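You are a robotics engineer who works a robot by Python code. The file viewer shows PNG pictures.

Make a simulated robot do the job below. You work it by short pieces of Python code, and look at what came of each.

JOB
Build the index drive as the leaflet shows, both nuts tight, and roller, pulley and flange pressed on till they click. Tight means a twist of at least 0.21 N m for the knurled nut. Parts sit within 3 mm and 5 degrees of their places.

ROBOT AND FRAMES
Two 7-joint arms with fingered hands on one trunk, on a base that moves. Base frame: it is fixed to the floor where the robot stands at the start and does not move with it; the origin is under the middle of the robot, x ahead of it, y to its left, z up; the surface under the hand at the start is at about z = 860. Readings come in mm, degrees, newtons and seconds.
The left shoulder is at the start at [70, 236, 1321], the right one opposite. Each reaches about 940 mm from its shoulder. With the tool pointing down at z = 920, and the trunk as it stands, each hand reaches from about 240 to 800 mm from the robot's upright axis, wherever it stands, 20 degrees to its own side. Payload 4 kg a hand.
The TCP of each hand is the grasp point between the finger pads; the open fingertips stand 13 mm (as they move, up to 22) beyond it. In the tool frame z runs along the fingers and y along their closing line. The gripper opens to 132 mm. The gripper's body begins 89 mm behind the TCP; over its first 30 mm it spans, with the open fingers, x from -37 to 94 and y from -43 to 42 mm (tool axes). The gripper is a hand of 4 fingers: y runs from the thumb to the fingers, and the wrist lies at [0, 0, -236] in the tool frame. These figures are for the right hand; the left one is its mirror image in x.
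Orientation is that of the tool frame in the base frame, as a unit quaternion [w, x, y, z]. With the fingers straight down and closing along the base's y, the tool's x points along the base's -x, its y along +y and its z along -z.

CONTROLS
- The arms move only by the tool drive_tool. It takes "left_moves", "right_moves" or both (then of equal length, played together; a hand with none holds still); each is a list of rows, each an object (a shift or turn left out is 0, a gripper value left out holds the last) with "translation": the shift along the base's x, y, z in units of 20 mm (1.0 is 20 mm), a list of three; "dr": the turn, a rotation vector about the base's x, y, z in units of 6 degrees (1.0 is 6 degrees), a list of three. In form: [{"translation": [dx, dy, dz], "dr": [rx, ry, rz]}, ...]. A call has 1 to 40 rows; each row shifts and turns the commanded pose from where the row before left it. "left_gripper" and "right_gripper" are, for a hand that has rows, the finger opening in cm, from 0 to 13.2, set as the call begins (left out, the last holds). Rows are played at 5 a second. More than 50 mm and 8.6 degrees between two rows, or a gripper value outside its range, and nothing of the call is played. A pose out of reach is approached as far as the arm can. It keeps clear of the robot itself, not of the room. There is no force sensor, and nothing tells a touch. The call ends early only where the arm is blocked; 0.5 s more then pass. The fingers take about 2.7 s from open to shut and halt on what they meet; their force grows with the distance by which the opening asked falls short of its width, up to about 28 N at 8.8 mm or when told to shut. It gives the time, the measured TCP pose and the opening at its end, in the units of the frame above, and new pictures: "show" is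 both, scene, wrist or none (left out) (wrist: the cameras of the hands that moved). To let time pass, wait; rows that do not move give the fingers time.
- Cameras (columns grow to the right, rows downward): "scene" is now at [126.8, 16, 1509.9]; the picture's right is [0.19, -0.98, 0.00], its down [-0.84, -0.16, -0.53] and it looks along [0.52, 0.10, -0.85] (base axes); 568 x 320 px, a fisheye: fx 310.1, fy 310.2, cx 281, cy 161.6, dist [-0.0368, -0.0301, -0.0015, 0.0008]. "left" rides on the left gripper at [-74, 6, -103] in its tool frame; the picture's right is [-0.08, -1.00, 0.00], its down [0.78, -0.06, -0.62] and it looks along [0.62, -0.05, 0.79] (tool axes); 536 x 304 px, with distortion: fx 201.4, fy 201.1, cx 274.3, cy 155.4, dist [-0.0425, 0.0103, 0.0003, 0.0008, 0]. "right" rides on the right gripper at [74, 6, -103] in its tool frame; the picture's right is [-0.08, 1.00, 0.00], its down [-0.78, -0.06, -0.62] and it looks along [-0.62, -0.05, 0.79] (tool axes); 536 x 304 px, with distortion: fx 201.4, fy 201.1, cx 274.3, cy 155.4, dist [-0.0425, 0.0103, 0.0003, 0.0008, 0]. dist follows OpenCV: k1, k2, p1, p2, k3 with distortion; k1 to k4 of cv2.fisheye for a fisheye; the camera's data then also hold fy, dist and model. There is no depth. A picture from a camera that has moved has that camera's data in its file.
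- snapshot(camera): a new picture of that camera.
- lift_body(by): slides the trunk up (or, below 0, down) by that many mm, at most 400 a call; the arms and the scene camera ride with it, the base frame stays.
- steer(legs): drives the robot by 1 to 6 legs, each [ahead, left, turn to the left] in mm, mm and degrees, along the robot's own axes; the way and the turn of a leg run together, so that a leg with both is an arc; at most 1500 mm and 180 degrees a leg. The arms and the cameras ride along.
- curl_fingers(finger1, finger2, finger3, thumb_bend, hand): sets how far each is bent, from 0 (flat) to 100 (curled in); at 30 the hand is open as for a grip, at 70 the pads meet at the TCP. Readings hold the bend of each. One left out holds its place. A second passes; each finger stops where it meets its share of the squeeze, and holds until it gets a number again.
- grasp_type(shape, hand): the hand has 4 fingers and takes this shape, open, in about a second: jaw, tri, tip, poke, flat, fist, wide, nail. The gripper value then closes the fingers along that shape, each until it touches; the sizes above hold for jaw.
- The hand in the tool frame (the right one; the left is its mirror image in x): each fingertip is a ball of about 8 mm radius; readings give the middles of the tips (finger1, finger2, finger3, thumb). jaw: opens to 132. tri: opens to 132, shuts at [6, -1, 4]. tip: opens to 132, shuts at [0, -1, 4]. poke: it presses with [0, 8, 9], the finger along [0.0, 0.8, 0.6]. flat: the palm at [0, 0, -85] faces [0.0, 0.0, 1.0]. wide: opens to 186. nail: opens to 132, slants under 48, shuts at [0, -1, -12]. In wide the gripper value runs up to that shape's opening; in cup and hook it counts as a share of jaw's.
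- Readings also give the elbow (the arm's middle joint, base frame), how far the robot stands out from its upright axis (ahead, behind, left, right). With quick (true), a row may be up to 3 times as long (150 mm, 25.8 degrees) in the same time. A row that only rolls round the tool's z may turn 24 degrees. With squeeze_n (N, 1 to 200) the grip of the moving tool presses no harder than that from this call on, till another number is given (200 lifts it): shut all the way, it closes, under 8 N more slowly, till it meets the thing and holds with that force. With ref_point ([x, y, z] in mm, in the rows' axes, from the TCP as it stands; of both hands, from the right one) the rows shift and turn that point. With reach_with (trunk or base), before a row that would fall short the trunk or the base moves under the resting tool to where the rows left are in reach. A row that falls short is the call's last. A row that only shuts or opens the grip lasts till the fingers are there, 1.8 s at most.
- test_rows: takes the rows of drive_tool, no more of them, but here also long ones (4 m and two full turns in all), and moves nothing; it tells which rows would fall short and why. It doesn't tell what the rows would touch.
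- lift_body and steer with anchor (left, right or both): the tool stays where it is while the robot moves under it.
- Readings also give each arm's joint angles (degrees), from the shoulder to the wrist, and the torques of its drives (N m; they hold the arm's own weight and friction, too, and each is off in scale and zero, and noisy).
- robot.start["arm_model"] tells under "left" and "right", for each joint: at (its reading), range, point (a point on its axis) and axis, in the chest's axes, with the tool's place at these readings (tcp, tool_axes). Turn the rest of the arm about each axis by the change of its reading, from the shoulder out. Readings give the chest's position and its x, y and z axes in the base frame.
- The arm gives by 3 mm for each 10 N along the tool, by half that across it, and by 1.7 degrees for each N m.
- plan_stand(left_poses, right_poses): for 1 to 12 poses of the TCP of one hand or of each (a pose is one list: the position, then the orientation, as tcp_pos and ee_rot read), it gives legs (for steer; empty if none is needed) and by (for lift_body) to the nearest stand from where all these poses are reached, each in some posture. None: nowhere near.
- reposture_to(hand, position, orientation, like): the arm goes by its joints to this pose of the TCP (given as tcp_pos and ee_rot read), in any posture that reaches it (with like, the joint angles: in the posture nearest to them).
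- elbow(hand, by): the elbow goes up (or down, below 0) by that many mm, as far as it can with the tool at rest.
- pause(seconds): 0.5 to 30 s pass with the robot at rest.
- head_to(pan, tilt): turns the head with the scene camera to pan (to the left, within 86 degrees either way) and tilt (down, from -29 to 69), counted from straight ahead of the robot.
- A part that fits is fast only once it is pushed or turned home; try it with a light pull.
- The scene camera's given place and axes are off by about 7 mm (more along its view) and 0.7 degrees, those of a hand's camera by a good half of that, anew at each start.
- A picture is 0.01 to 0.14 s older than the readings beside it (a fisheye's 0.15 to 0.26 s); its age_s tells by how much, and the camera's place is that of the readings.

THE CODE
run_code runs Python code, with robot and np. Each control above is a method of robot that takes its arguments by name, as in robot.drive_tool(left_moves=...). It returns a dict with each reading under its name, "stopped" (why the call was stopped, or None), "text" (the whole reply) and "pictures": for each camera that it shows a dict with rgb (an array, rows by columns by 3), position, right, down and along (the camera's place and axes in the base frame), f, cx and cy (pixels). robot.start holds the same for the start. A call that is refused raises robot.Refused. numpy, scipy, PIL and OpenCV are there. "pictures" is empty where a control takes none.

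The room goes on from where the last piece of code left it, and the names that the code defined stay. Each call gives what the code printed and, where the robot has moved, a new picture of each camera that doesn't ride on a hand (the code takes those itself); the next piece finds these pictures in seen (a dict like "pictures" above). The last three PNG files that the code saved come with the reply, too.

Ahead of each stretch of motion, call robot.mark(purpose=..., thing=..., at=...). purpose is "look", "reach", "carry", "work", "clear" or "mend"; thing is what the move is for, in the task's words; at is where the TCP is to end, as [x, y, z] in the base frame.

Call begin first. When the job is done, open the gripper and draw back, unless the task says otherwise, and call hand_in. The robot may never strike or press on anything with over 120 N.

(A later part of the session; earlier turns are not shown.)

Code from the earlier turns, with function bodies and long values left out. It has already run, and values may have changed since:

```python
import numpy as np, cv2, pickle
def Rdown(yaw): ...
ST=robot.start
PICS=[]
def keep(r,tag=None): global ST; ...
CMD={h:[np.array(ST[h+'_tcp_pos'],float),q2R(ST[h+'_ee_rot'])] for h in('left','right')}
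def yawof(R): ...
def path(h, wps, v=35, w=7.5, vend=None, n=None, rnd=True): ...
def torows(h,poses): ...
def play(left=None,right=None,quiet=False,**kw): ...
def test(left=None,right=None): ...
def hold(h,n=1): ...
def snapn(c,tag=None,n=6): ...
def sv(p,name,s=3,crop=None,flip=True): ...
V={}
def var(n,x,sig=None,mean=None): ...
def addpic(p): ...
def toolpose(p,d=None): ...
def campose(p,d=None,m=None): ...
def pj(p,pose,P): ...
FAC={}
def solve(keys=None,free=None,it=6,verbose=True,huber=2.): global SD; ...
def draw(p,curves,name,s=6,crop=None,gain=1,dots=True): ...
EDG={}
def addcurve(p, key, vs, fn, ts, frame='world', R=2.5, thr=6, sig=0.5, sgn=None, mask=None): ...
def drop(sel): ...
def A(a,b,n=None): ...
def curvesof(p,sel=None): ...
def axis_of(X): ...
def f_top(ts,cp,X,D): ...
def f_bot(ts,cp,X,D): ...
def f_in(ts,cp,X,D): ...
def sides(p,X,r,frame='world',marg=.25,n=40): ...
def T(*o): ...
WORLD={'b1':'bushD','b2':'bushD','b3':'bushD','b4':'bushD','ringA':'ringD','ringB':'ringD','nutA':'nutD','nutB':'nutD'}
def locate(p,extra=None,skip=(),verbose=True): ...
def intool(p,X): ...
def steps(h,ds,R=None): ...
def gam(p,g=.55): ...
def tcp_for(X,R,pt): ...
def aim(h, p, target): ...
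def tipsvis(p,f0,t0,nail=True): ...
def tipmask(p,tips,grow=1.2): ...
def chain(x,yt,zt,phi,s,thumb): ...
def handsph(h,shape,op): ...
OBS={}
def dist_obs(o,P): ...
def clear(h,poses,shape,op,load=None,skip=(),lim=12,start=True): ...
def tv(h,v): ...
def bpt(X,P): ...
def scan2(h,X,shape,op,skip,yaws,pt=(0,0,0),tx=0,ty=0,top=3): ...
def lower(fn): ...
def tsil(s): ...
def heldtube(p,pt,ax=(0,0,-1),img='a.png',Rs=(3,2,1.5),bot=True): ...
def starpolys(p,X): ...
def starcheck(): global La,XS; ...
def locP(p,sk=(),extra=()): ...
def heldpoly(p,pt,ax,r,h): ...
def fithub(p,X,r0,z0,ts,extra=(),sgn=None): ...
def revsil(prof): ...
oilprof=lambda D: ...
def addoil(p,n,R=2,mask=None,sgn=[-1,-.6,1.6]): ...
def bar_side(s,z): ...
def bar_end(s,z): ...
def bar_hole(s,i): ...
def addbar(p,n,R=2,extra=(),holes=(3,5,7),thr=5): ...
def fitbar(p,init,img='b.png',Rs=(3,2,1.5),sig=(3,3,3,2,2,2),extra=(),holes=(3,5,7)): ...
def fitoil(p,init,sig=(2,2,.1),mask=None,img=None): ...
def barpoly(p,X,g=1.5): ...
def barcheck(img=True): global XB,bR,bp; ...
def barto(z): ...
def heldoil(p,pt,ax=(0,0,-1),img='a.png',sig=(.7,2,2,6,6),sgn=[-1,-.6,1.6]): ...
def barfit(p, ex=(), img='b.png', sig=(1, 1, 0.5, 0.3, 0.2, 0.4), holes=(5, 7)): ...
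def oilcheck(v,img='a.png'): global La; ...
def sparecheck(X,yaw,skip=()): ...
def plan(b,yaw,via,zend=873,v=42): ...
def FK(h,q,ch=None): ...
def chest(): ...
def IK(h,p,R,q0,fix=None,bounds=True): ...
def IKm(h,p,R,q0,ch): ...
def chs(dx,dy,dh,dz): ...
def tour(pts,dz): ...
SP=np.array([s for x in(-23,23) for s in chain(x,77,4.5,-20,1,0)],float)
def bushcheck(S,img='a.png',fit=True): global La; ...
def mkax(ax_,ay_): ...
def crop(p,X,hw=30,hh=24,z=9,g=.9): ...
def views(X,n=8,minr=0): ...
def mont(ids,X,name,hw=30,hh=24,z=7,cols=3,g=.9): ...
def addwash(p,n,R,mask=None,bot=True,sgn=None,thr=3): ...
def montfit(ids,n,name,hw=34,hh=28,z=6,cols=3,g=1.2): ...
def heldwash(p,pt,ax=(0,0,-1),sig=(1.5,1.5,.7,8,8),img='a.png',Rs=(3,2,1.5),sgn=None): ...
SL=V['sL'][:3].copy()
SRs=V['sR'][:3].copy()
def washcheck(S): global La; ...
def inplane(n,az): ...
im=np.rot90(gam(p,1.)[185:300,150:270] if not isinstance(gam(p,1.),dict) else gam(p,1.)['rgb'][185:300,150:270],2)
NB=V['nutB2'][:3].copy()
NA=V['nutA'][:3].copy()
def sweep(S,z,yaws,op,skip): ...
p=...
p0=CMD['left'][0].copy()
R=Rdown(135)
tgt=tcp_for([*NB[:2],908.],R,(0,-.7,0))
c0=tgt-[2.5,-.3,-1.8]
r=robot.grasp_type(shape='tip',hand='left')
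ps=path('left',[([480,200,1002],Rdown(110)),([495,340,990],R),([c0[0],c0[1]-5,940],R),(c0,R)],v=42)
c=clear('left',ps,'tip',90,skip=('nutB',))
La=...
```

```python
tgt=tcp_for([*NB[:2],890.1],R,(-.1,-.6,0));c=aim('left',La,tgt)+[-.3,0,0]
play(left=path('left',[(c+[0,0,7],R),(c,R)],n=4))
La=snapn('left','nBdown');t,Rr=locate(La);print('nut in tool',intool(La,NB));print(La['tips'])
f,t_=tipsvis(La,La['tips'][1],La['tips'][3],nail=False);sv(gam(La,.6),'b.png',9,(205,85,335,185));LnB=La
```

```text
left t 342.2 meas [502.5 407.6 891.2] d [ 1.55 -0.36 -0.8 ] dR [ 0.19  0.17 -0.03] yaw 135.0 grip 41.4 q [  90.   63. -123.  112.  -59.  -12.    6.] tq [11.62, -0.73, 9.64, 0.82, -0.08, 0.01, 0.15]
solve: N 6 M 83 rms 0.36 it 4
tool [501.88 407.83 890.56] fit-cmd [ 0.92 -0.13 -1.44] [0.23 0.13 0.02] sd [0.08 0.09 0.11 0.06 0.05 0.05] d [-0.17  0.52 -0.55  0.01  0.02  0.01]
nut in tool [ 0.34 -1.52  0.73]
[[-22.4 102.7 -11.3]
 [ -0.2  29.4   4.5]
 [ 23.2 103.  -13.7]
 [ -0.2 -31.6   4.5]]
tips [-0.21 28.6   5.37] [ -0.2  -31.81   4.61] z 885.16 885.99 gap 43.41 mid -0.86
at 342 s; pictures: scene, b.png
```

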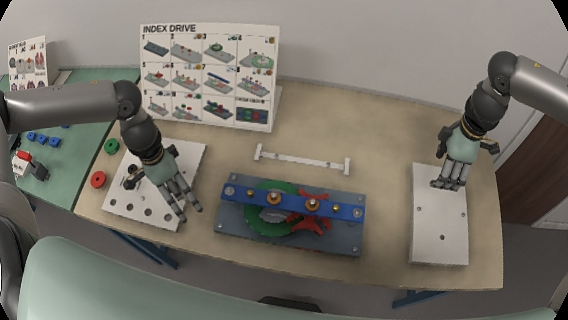

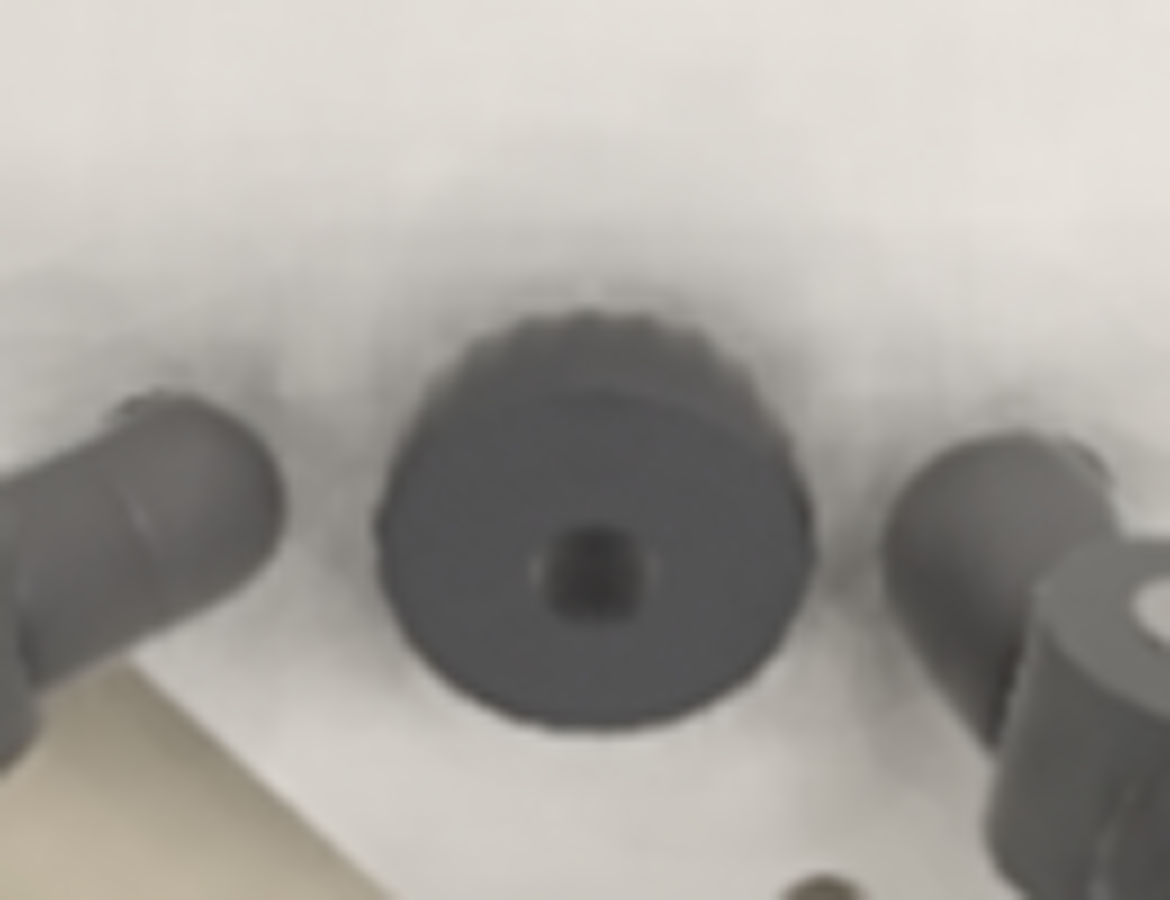

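```python
def heldnut(p,pt,ax=(0,0,-1),sig=(1.5,1.5,1.5,6,6),img='a.png',Rs=(3,2,1.5),sgn=1,hole=True,wid=20):
    t,R=toolpose(p);X=t+R@np.array(pt,float);a=R@np.array(ax,float);n='held%d'%p['id']
    var(n,[*X,np.degrees(np.arctan(a[0]/a[2])),np.degrees(np.arctan(a[1]/a[2]))],sig);m0=tipmask(p,[(p['tips'][1],7.8),(p['tips'][3],9.3)],grow=1.2)
    for Rr in Rs:
        cc=pj(p,campose(p),V[n][:3])[0];m=lambda uv:m0(uv)&(abs(uv[:,0]-cc[0])<wid)
        b,fr=sides(p,V[n],V['nutD'][0],marg=.2,n=60)
        addcurve(p,'c:'+n+':top',[n,'nutD'],f_top,b,R=Rr,mask=m,thr=2,sgn=sgn)
        addcurve(p,'c:'+n+':bot',[n,'nutD'],f_bot,fr,R=Rr,mask=m,thr=2,sgn=sgn,sig=.7)
        if hole: addcurve(p,'c:'+n+':in',[n,'nutD'],f_in,A(0,360,16),R=1.5,thr=1.5,sig=.7,sgn=1)
        solve([k for k in FAC if n in FAC[k][0]],free={n},verbose=Rr==Rs[-1])
    X=V[n];a=axis_of(X);pt=R.T@(X[:3]-t);at=R.T@a
    print('nut top in tool',pt,'axis tool deg',np.degrees(at[:2]),'| world',X,'sd',SD[n]);c=pj(p,campose(p),X[:3])[0]
    if img: draw(gam(p,.5),[np.vstack([e for k,e in EDG.items() if k[1]==p['id'] and n in k[2]]),np.vstack(curvesof(p,lambda k:n in k))],img,10,(c[0]-60,c[1]-55,c[0]+60,c[1]+35))
    drop(lambda k:k[0]==p['id'] and n in k[1]);return pt,at
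pt0,ax0=heldnut(La,intool(La,NB),img='b.png');print('bias',pt0-intool(La,NB))
play(left=steps('left',[-.6]+[0]*6),left_gripper=0,squeeze_n=10);print(np.array(ST['left_fingertips']))
if 24<ST['left_grip_width']<32:
    WORLD.pop('nutB2',None);OBS.pop('nutB',None)
    robot.mark(purpose='carry',thing='first knurled nut',at=[481.4,243.7,970.])
    play(left=steps('left',[1,2,4,6,8,8]))
    La=snapn('left','nBlift');addpic(La);print(La['tips']);pt,ax=heldnut(La,(.3,-1.5,.3))
```

```text
solve: N 5 M 57 rms 0.51 it 6
nut top in tool [ 0.38 -1.47  0.69] axis tool deg [0.14 0.39] | world [503.18 408.6  889.88  -0.04  -0.6 ] sd [0.26 0.25 0.52 1.25 1.29]
bias [ 0.04  0.06 -0.05]
left t 344.5 meas [502.8 407.5 890.9] d [ 1.85 -0.46 -0.5 ] dR [ 0.36 -0.03  0.08] yaw 135.1 grip 26.5 q [  90.   63. -123.  112.  -59.  -12.    6.] tq [10.87, -0.04, 8.81, 1.39, -0.17, 0.24, 0.14]
[[-22.2  80.5   3.1]
 [ -0.3  21.5   5.4]
 [ 22.9  80.2   2.9]
 [  0.2 -22.7   3.9]]
left t 346.1 meas [502.4 408.8 918.9] d [ 1.45  0.84 -1.5 ] dR [0.26 0.02 0.08] yaw 135.1 grip 26.5 q [  91.   66. -118.  115.  -65.  -11.    8.] tq [11.65, -0.69, 10.23, 0.51, -0.16, 0.07, 0.11]
[[-22.6  78.3   4. ]
 [ -0.3  21.5   5.4]
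 [ 22.9  80.2   2.9]
 [  0.2 -22.7   3.9]]
solve: N 5 M 57 rms 0.47 it 6
nut top in tool [ 0.22 -0.28  0.83] axis tool deg [-0.29  0.15] | world [502.47 408.42 918.44  -0.34  -0.12] sd [0.26 0.25 0.52 1.26 1.28]
at 346 s; pictures: scene, b.png, a.png
```

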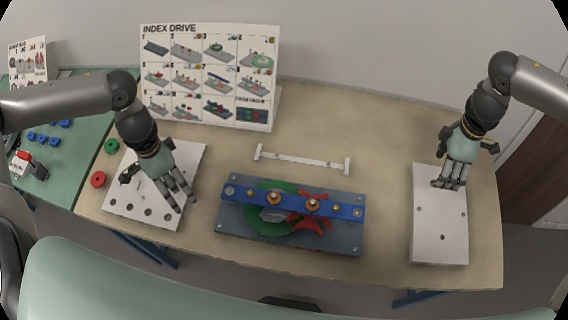

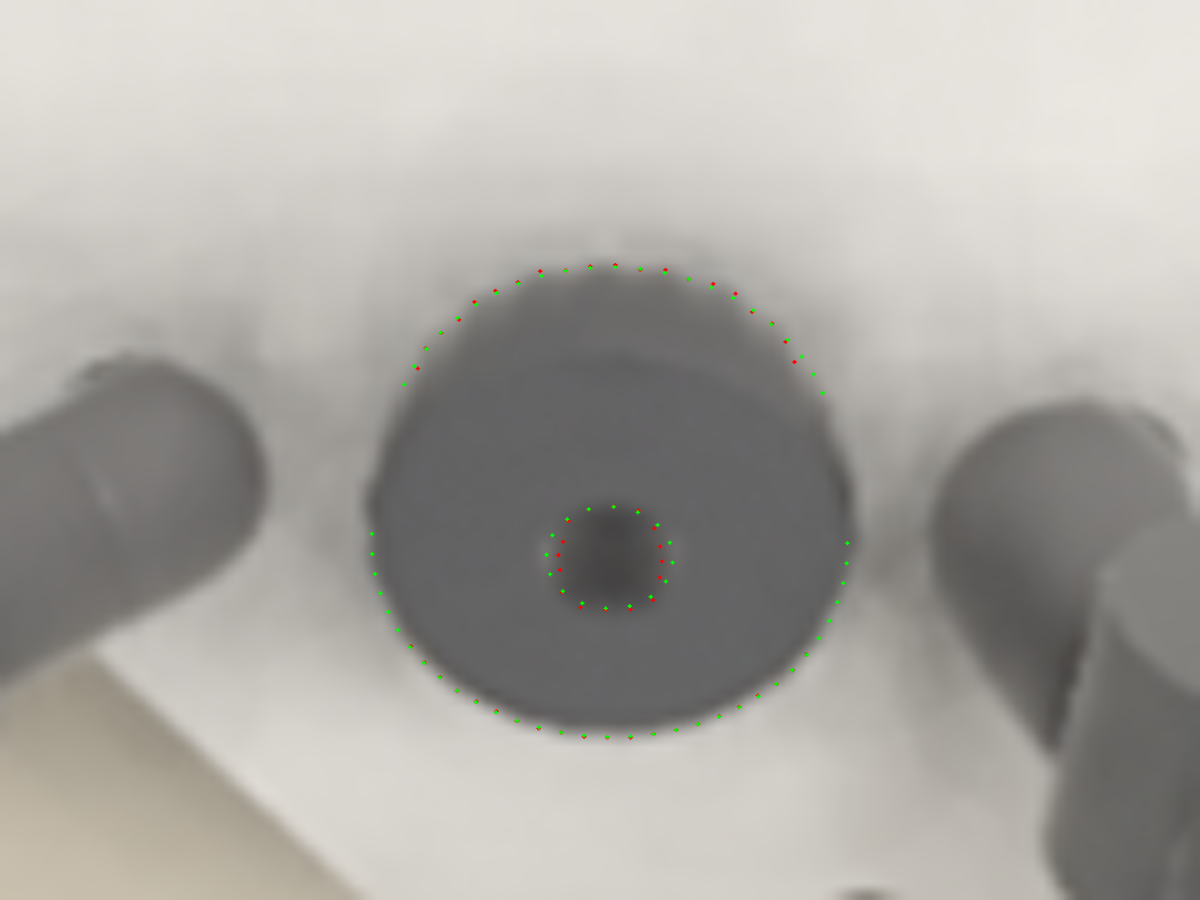

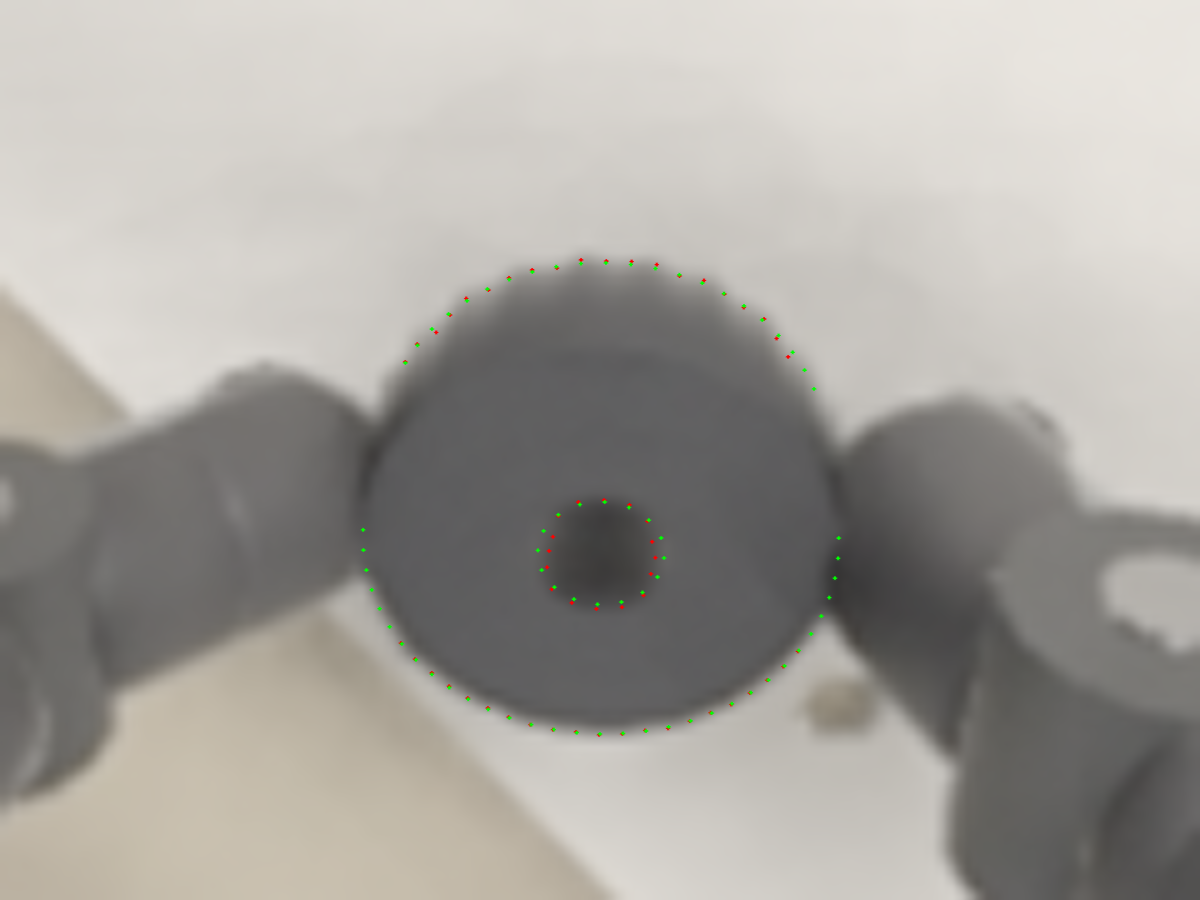

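```python
PT=np.array([.2,-.3,.85]);AX=np.array([0,0,-1.]);R=Rdown(140)
tgt=tcp_for(SL+[0,0,14.7+3.5],R,PT);c0=tgt-[2.4,.5,-1.8]
ld=np.vstack([[[0,0,6,15]],SP])
ps=path('left',[([496,370,965],Rdown(137)),([c0[0]+3,c0[1]+25,996],R),(c0+[0,0,10],R),(c0,R)],v=35)
c=clear('left',ps,'tip',27,load=ld,skip=('tray','studL'));print(len(ps))
def nutcheck(S,img='a.png',fit=True):
    global La
    La=snapn('left');addpic(La);X=barfit(La,[heldpoly(La,PT,AX,16.5,15)],img=None);t,R=toolpose(La);s=intool(La,S)
    print('stud in tool',s,'nominal nut top',t+R@PT,'| bar hole in tool',intool(La,bpt(X,[145.05*np.sign(S[1]-100),0,13.3])[0]))
    if fit: pt,ax=heldnut(La,PT,AX,img=img,sgn=None);return s,pt,ax
if c>8 and test(left=ps):
    play(left=ps);nutcheck(SL);sv(gam(La,.7),'b.png',2.5)
```

```text
clearance all > 12
8
every row is in reach
left t 348.2 meas [480.7 242.  971.4] d [ 2.04 -1.13 -4.03] dR [-0.11  0.04  0.12] yaw 140.1 grip 26.5 q [  96.   42. -115.  124.  -70.   -8.   46.] tq [14.87, -2.04, 10.87, 0.13, -0.12, 0.0, 0.1]
solve: N 6 M 40 rms 0.60 it 4
tool [480.04 242.26 971.31] fit-cmd [ 1.38 -0.87 -4.12] [-0.09  0.02  0.1 ] sd [0.2  0.15 0.42 0.08 0.08 0.06] d [-0.47  0.07  0.23  0.01  0.   -0.02]
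solve: N 6 M 16 rms 0.19 it 3
bar world [465.72  99.69 941.27   0.    -0.01  83.94] sd [0.48 1.   0.44 0.3  0.19 0.2 ] | in tool [ 80.44 118.52  30.28] axis [0.05 0.09] dir -123.84
stud in tool [ 0.09 -2.03 16.73] nominal nut top [480.38 242.36 970.46] | bar hole in tool [-0.32 -1.95 16.73]
solve: N 5 M 57 rms 0.51 it 4
nut top in tool [ 1.4  -0.23  2.36] axis tool deg [-2.29  1.21] | world [481.26 241.53 968.95  -2.52   0.64] sd [0.28 0.24 0.51 1.26 1.32]
at 348 s; pictures: scene, a.png, b.png
```

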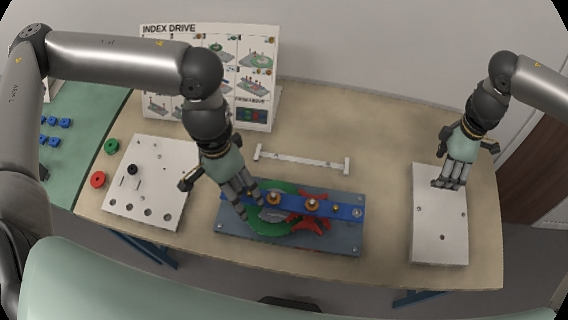

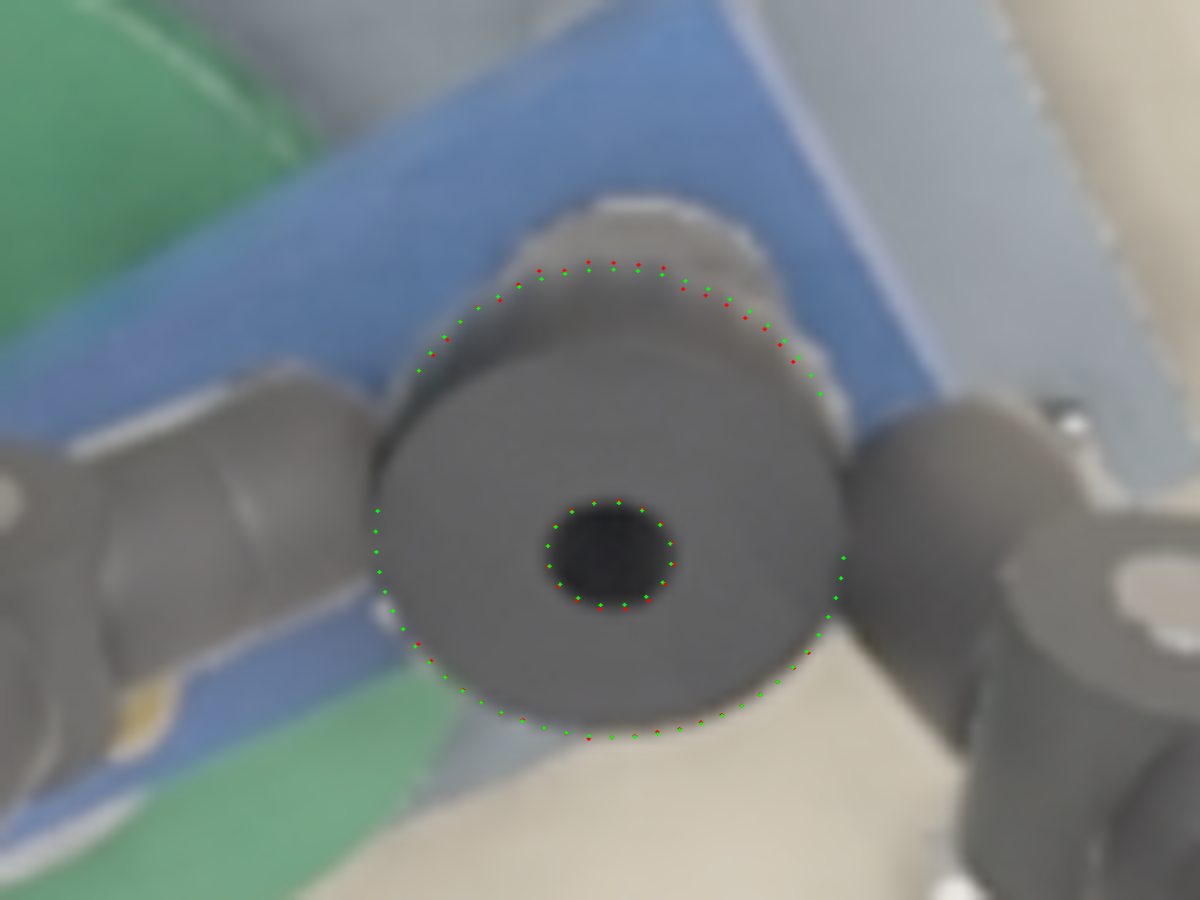

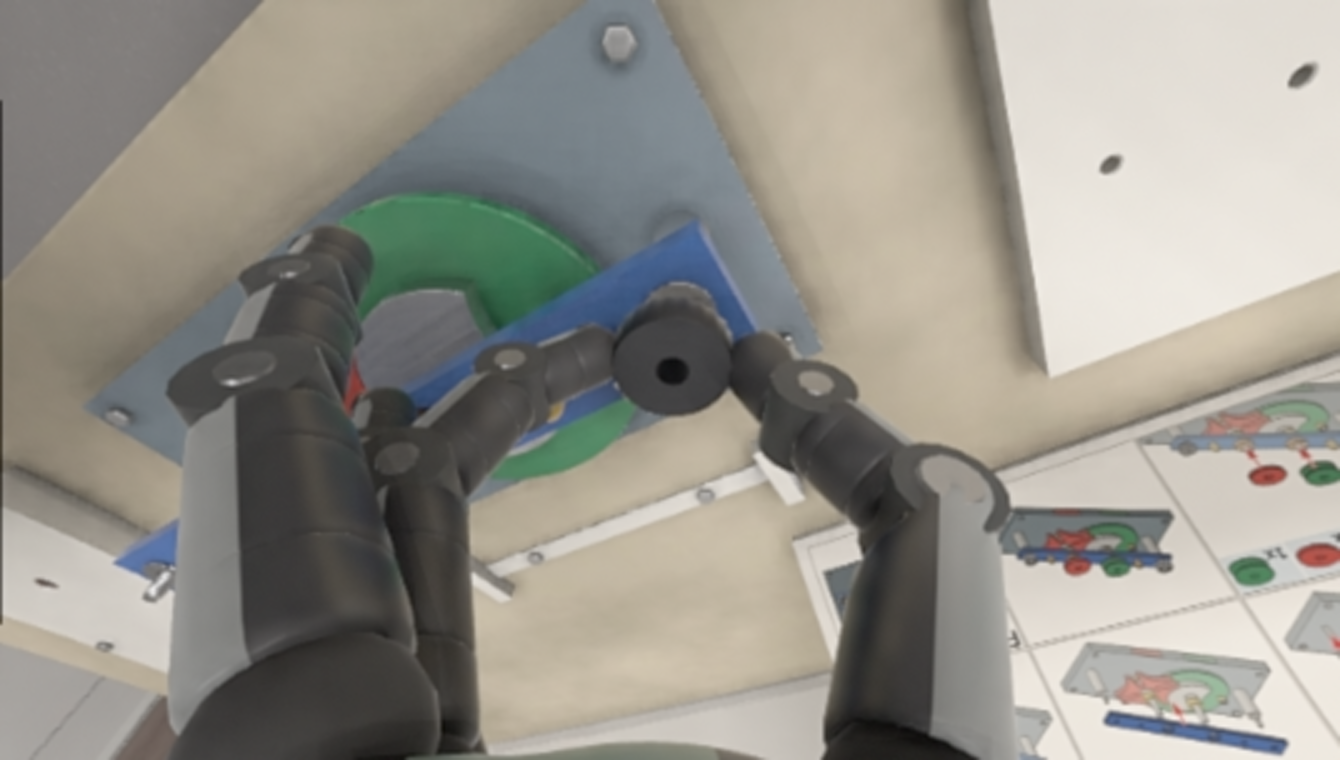

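```python
play(left=steps('left',[tv('left',[-.1,-1.2,0])]))
nutcheck(SL,fit=False)
```

```text
left t 348.9 meas [481.9 244.8 972.2] d [ 2.55  0.69 -3.23] dR [ 0.    0.   -0.13] yaw 139.9 grip 26.5 q [  96.   42. -115.  124.  -70.   -8.   46.] tq [14.21, -1.04, 10.22, 0.33, -0.08, -0.01, 0.1]
solve: N 6 M 37 rms 0.64 it 4
tool [480.48 243.65 972.76] fit-cmd [ 1.13 -0.46 -2.67] [-0.02 -0.02 -0.14] sd [0.24 0.17 0.52 0.09 0.09 0.06] d [-0.64 -0.32  0.44 -0.02  0.01 -0.05]
solve: N 6 M 17 rms 0.30 it 3
bar world [465.63  99.7  941.16   0.02   0.02  83.91] sd [0.48 1.   0.44 0.3  0.19 0.2 ] | in tool [ 81.42 119.62  31.64] axis [ 0.04 -0.03] dir -124.05
stud in tool [ 0.64 -0.66 18.18] nominal nut top [480.83 243.75 971.91] | bar hole in tool [ 0.22 -0.56 18.34]
at 349 s; pictures: scene
```

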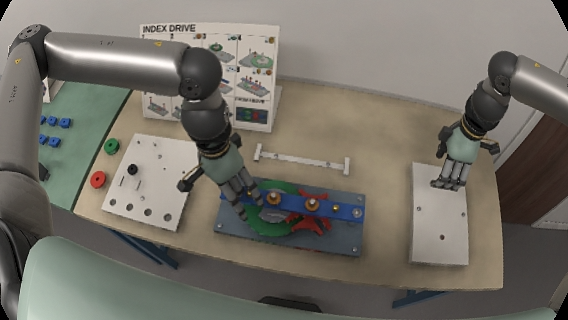

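```python
def holepx(p):
    g=p['rgb'].mean(2)[125:170,245:292];k=cv2.GaussianBlur(g,(0,0),2.5);y,x=np.unravel_index(k[8:-8,8:-8].argmin(),(29,31));y+=8;x+=8
    w=np.maximum(0,np.median(g[y-8:y+9,x-8:x+9])-g[y-8:y+9,x-8:x+9]-3);Y,X=np.mgrid[y-8:y+9,x-8:x+9];return np.array([(w*X).sum()/w.sum()+245,(w*Y).sum()/w.sum()+125])
print(holepx(La))
play(left=steps('left',[[.3,.1,-1.5],-1.7,-1.6,-1.2]))
nutcheck(SL);print(holepx(La),La['tips'])
```

```text
[268.56 148.03]
left t 350.1 meas [482.4 244.4 968. ] d [ 2.75  0.19 -1.43] dR [ 0.    0.   -0.13] yaw 139.9 grip 26.5 q [  96.   42. -116.  124.  -69.   -8.   45.] tq [14.3, -0.18, 10.25, 0.42, -0.1, -0.1, 0.13]
solve: N 6 M 39 rms 0.61 it 3
tool [481.64 243.77 967.74] fit-cmd [ 1.99 -0.44 -1.69] [ 0.05  0.04 -0.09] sd [0.21 0.14 0.42 0.07 0.08 0.06] d [-0.42 -0.1   0.48 -0.02  0.01  0.  ]
solve: N 6 M 18 rms 0.21 it 3
bar world [465.58  99.7  941.13   0.03   0.02  83.9 ] sd [0.47 1.   0.43 0.29 0.19 0.19] | in tool [ 80.52 120.56  26.5 ] axis [-0.05 -0.04] dir -123.99
stud in tool [-0.14  0.18 13.16] nominal nut top [481.98 243.87 966.89] | bar hole in tool [-0.57  0.28 13.37]
solve: N 5 M 57 rms 0.63 it 4
nut top in tool [ 0.72 -0.28  1.37] axis tool deg [-0.94  1.62] | world [482.37 243.53 966.37  -1.72  -0.69] sd [0.28 0.25 0.53 1.23 1.27]
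[268.42 148.1 ] [[-22.6  78.3   4. ]
 [ -0.3  21.5   5.4]
 [ 23.6  79.5   3. ]
 [  0.2 -22.7   3.9]]
at 350 s; pictures: scene, a.png
```

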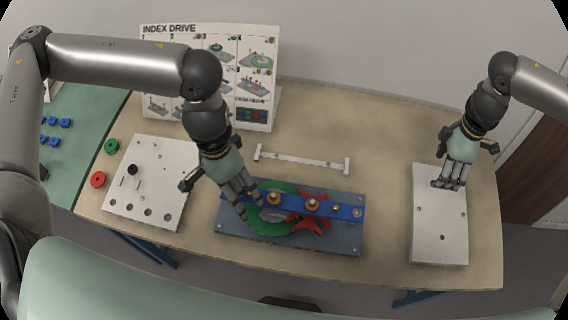

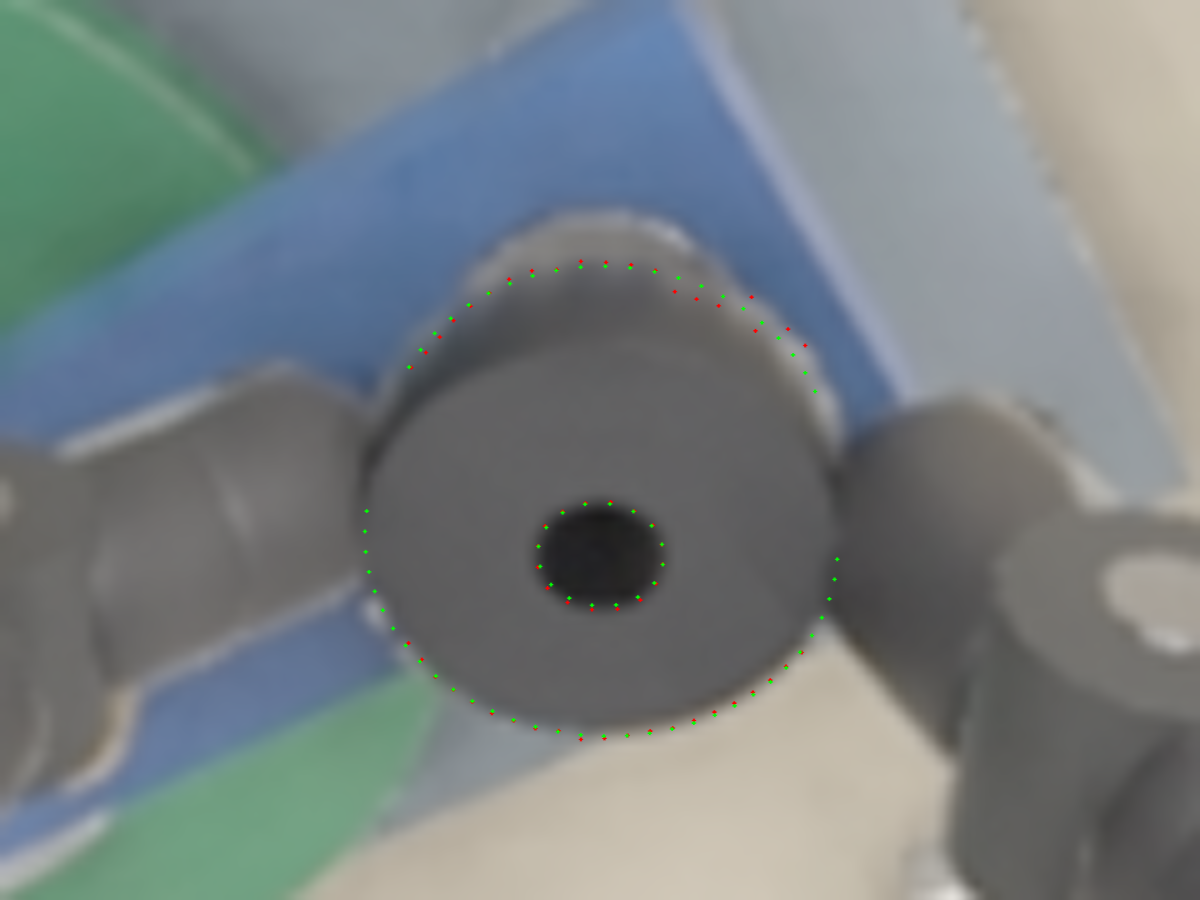

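```python
play(left=steps('left',[[-.3,0,-1.3],-1.2]))
nutcheck(SL,fit=False);print(holepx(La),La['tips'][[1,3]])
```

```text
left t 351.4 meas [480.9 244.4 965.3] d [ 1.55  0.19 -1.63] dR [ 0.    0.   -0.13] yaw 139.9 grip 26.5 q [  95.   42. -116.  124.  -69.   -9.   45.] tq [13.93, -0.1, 9.56, 0.38, -0.26, -0.02, 0.1]
solve: N 6 M 41 rms 0.60 it 4
tool [480.97 243.73 965.38] fit-cmd [ 1.62 -0.48 -1.55] [ 0.03 -0.04 -0.13] sd [0.21 0.14 0.4  0.07 0.08 0.05] d [-0.29 -0.53 -0.33  0.05 -0.02 -0.06]
solve: N 6 M 15 rms 0.18 it 2
bar world [465.9   99.67 941.26   0.01   0.    83.97] sd [0.53 1.   0.43 0.29 0.19 0.21] | in tool [ 81.31 119.89  24.04] axis [ 0.01 -0.05] dir -124.09
stud in tool [ 0.33 -0.27 10.8 ] nominal nut top [481.32 243.83 964.53] | bar hole in tool [ 0.01 -0.24 10.83]
[268.44 148.16] [[ -0.3  21.5   5.4]
 [  0.2 -22.7   3.9]]
at 351 s; pictures: scene
```

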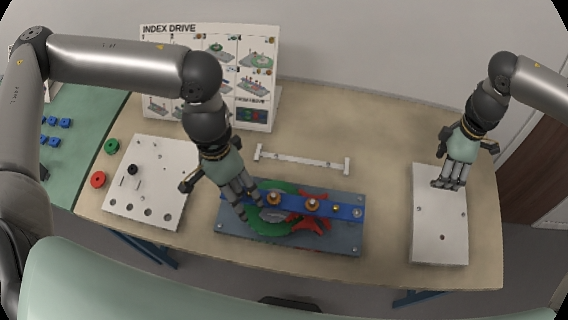

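```python
play(left=steps('left',[-1.1,-1.0]))
nutcheck(SL,fit=False);print(holepx(La),La['tips'][[1,3]])
```

```text
left t 352.2 meas [481.6 243.5 963.9] d [ 2.25 -0.71 -0.93] dR [ 0.    0.   -0.13] yaw 139.9 grip 26.4 q [  95.   42. -116.  124.  -69.   -9.   45.] tq [13.82, -0.86, 8.83, 0.37, -0.46, 0.09, 0.12]
solve: N 6 M 38 rms 0.61 it 4
tool [481.21 243.62 963.81] fit-cmd [ 1.86 -0.6  -1.02] [ 0.05 -0.   -0.13] sd [0.22 0.14 0.39 0.07 0.08 0.06] d [-0.23 -0.03  0.02  0.01 -0.   -0.02]
solve: N 6 M 15 rms 0.17 it 1
bar world [465.94  99.67 941.27   0.     0.    83.99] sd [0.53 1.   0.43 0.29 0.19 0.21] | in tool [ 81.11 119.92  22.41] axis [-0.03 -0.04] dir -124.12
stud in tool [ 0.08 -0.21  9.23] nominal nut top [481.56 243.72 962.96] | bar hole in tool [-0.25 -0.18  9.24]
[268.33 148.84] [[ -0.3  21.5   5.4]
 [  0.2 -22.7   3.9]]
at 352 s; pictures: scene
```

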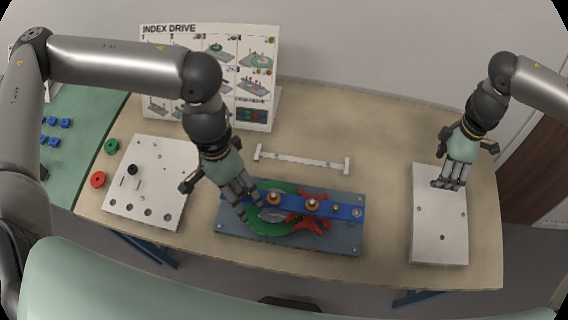

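```python
def roll(h,y1,w=22,dz=0):
    y0=YAW[h];d=y1-y0;N=int(np.ceil(abs(d)/w+.9));wt=np.ones(N)
    if N>=3: wt[0]=.55;wt[-1]=.55
    u=np.cumsum(wt)/wt.sum();assert abs(d)/wt.sum()<=23.9;YAW[h]=y1
    return [(CMD[h][0]+[0,0,dz*x],Rdown(y0+d*x)) for x in u]
YAW={'left':140.}
robot.mark(purpose='work',thing='left knurled nut',at=CMD['left'][0].round(1).tolist())
ps=roll('left',-70,w=16)
if test(left=ps):
    play(left=ps)
    nutcheck(SL);print(holepx(La),La['tips'][[1,3]]);sv(gam(La,.7),'b.png',2.5)
else: YAW['left']=140.
```

```text
every row is in reach
left t 355.5 meas [480.3 244.5 963.4] d [ 0.95  0.29 -1.43] dR [ 0.16  0.03 -0.05] yaw -70.0 grip 26.3 q [ 105.   37. -128.  125.  -60.   -6. -162.] tq [15.11, -0.81, 8.87, -0.29, -0.36, -0.08, 0.11]
solve: N 6 M 22 rms 0.19 it 2
tool [481.49 244.4  963.33] fit-cmd [ 2.14  0.19 -1.5 ] [ 0.14  0.05 -0.03] sd [0.22 0.28 0.31 0.09 0.09 0.09] d [ 0.81  0.13  0.03  0.   -0.03  0.01]
solve: N 6 M 14 rms 0.19 it 2
bar world [465.53  99.71 941.36   0.01   0.01  83.98] sd [0.35 1.   0.49 0.3  0.2  0.18] | in tool [-130.6   -64.41   21.63] axis [0.15 0.01] dir 25.99
stud in tool [-0.62 -0.32  8.74] nominal nut top [481.14 244.49 962.48] | bar hole in tool [-0.19 -0.85  8.68]
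solve: N 5 M 50 rms 0.62 it 6
nut top in tool [-0.8  -0.38 -0.41] axis tool deg [0.24 0.63] | world [481.41 243.52 963.73   0.56   0.3 ] sd [0.2  0.38 0.6  1.25 1.18]
[268.87 147.8 ] [[ -0.3  21.5   5.4]
 [  0.2 -22.7   3.9]]
at 355 s; pictures: scene, a.png, b.png
```

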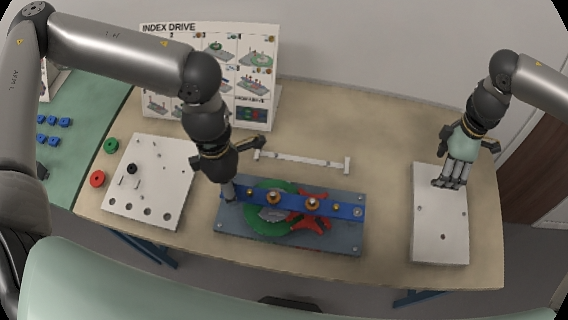

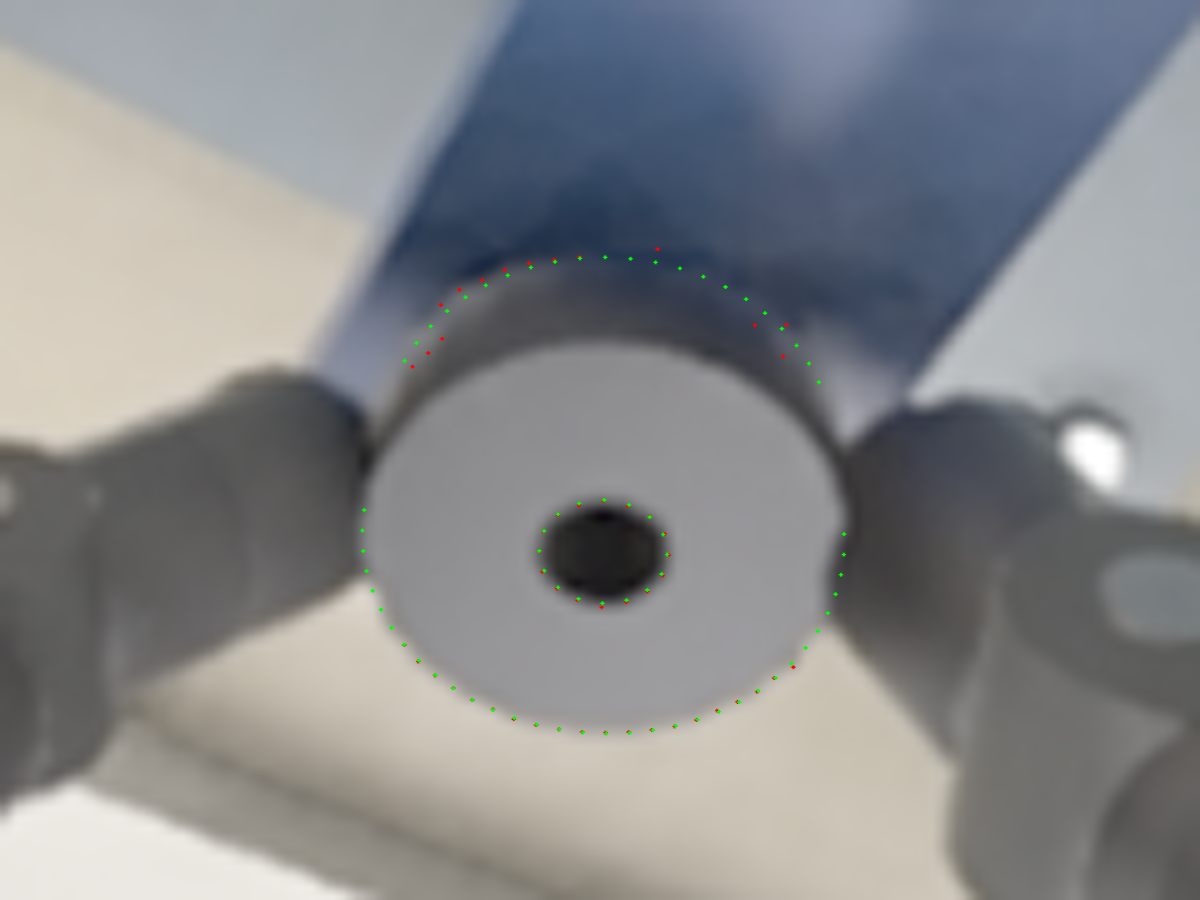

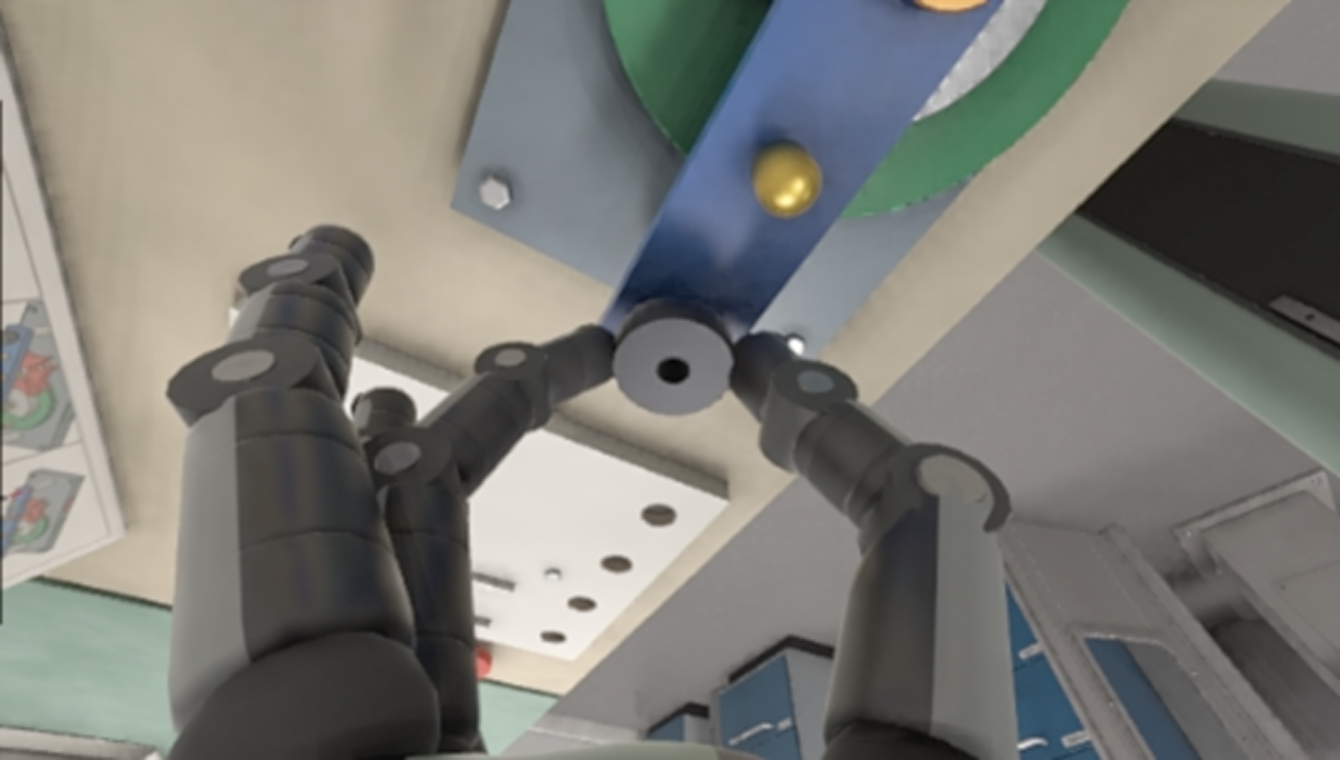

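```python
def nutz(p,S):
    po=campose(p);h=holepx(p);zs=np.linspace(950,972,441);P=np.c_[np.full(441,S[0]),np.full(441,S[1]),zs];uv=pj(p,po,P);k=abs(uv[:,1]-h[1]).argmin();return zs[k],h[0]-uv[k,0]
for p in [q for q in PICS[-8:] if q['cam']=='left' and 'd%d'%q['id'] in V]: print(p['id'],round(yawof(p['R'])),nutz(p,SL))
ps=roll('left',140,w=22,dz=-.3)
try: ok=test(left=ps);robot.test_rows(left_moves=torows('left',ps))
except Exception as e: print(e);ok=False
try:
    play(left=hold('left',1)+ps,left_gripper=3.8)
except robot.Refused as e:
    print('refused',e);YAW['left']=-70;play(left=hold('left',1)+roll('left',140,w=22),left_gripper=3.8)
nutcheck(SL,fit=False);print(nutz(La,SL));sv(gam(La,.6),'b.png',9,(205,85,335,185))
```

```text
182 135 (np.float64(950.0), np.float64(197.09486161193675))
183 135 (np.float64(950.0), np.float64(168.53782317140508))
184 140 (np.float64(970.55), np.float64(-2.91543853114905))
185 140 (np.float64(971.4), np.float64(-0.6177109358711164))
186 140 (np.float64(967.65), np.float64(0.5408005164570113))
187 140 (np.float64(964.65), np.float64(-0.1521588911876961))
188 140 (np.float64(964.15), np.float64(-0.14799861337172615))
189 -70 (np.float64(963.5), np.float64(0.159986013371622))
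every row is in reach
left t 359.1 meas [480.3 244.8 963.1] d [ 0.95  0.59 -1.43] dR [0.   0.   0.38] yaw 140.4 grip 36.7 q [  93.   43. -112.  123.  -71.  -10.   45.] tq [14.48, -0.38, 10.41, 1.08, -0.15, 0.07, 0.17]
solve: N 6 M 38 rms 0.54 it 3
tool [481.48 244.59 962.97] fit-cmd [ 2.13  0.38 -1.56] [ 0.01 -0.04  0.32] sd [0.21 0.15 0.39 0.09 0.09 0.07] d [ 0.47 -0.04 -0.19 -0.   -0.01  0.01]
solve: N 6 M 16 rms 0.27 it 3
bar world [465.84  99.68 941.33  -0.01  -0.02  84.01] sd [0.42 1.   0.42 0.29 0.19 0.17] | in tool [ 80.49 121.52  21.61] axis [ 0.03 -0.01] dir -123.69
stud in tool [0.49 0.72 8.39] nominal nut top [481.83 244.7  962.12] | bar hole in tool [0.03 0.84 8.29]
(np.float64(963.55), np.float64(-0.2670349165908874))
at 359 s; pictures: scene, b.png
```

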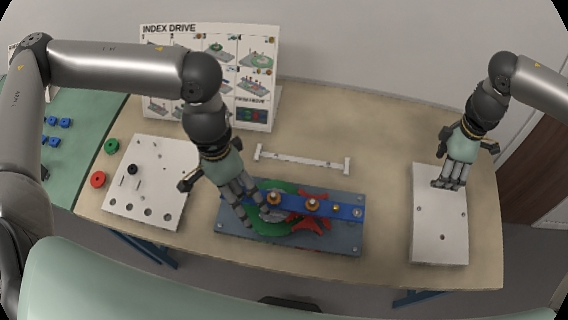

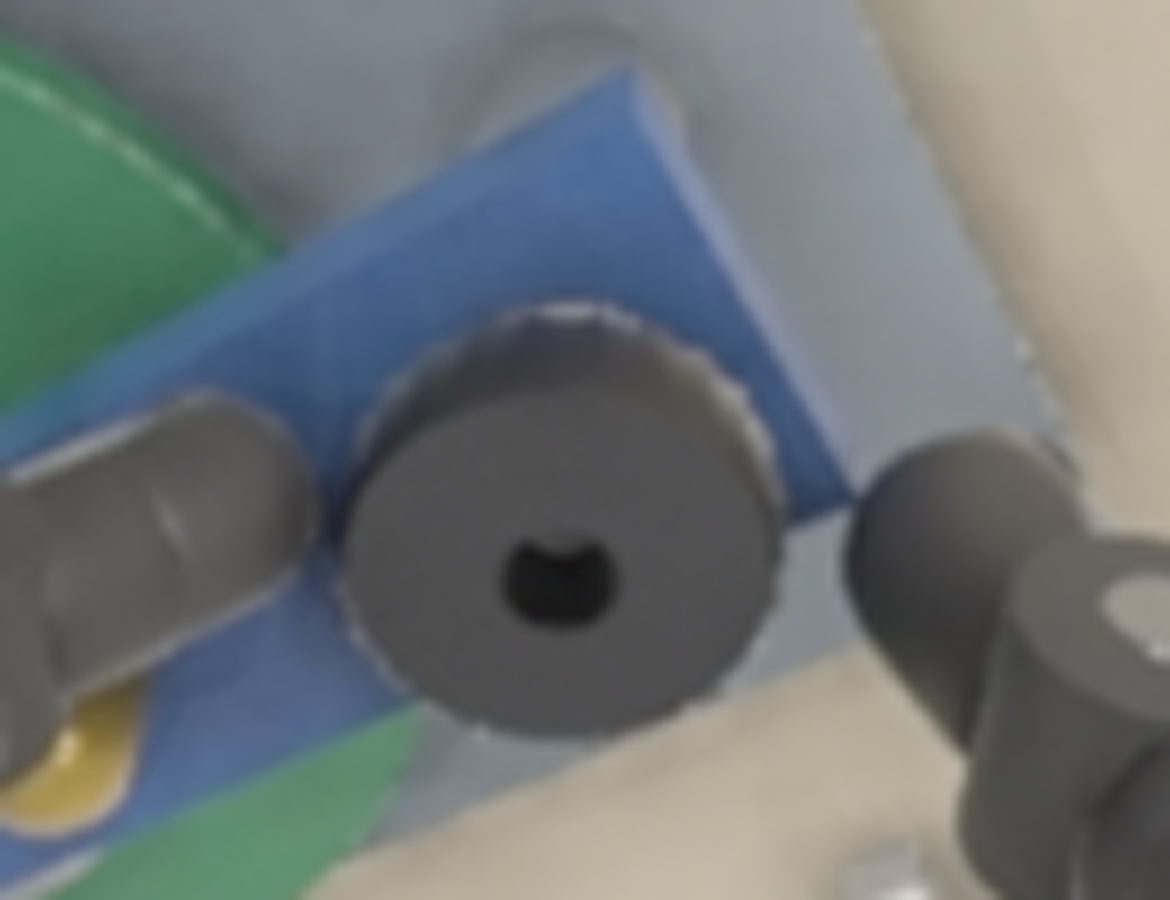

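```python
def nutz(p,S,z0=None,img=None):
    n='nz%d'%p['id'];var(n,[S[0],S[1],z0 or ZN],[.05,.05,3]);cc=pj(p,campose(p),V[n])[0]
    for Rr in(3,2,1.5):
        b=sides(p,V[n],15,marg=.2,n=60)[0];m=lambda uv:abs(uv[:,0]-cc[0])<16
        addcurve(p,'c:'+n+':top',[n,'nutD'],f_top,b,R=Rr,mask=m,thr=2)
        addcurve(p,'c:'+n+':in',[n,'nutD'],f_in,sides(p,V[n],4,marg=.2,n=24)[0],R=min(Rr,2),thr=2,sgn=1)
        solve([k for k in FAC if n in FAC[k][0]],free={n},verbose=False)
    z=V[n][2];drop(lambda k:k[0]==p['id'] and n in k[1]);return round(z,2)
ZN=963.5
for p in [q for q in PICS[-5:] if q['cam']=='left' and 'd%d'%q['id'] in V]: print(p['id'],round(yawof(p['R'])),nutz(p,SL))
play(left=steps('left',[tv('left',[.3,.7,.4]),0,0]),left_gripper=0,squeeze_n=10,quiet=True)
play(left=roll('left',-70,w=22,dz=-.7))
nutcheck(SL,fit=False);print(nutz(La,SL),La['tips'][[1,3]]);sv(gam(La,.6),'b.png',9,(205,85,335,185))
```

```text
186 140 967.71
187 140 965.09
188 140 964.01
189 -70 963.55
190 140 963.23
left t 363.4 meas [480.9 243.9 961.5] d [ 1.77  0.42 -1.93] dR [ 0.25 -0.04 -0.21] yaw -70.2 grip 27.0 q [ 104.   37. -128.  124.  -60.   -6. -162.] tq [14.52, -2.18, 10.21, -0.47, 0.04, -0.02, 0.09]
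solve: N 6 M 21 rms 0.34 it 4
tool [481.08 243.86 961.3 ] fit-cmd [ 1.95  0.37 -2.13] [ 0.27 -0.01 -0.11] sd [0.22 0.28 0.32 0.09 0.09 0.09] d [ 0.49  0.29  0.09  0.   -0.02  0.03]
solve: N 6 M 13 rms 0.17 it 2
bar world [465.52  99.71 941.36   0.01   0.01  83.95] sd [0.35 1.   0.49 0.3  0.2  0.19] | in tool [-130.34  -63.7    19.25] axis [0.26 0.11] dir 25.94
stud in tool [-0.26  0.25  6.72] nominal nut top [480.73 243.95 960.45] | bar hole in tool [ 0.16 -0.24  6.67]
962.78 [[  0.1  20.9   4.4]
 [ -0.2 -22.    3.3]]
at 363 s; pictures: scene, b.png
```

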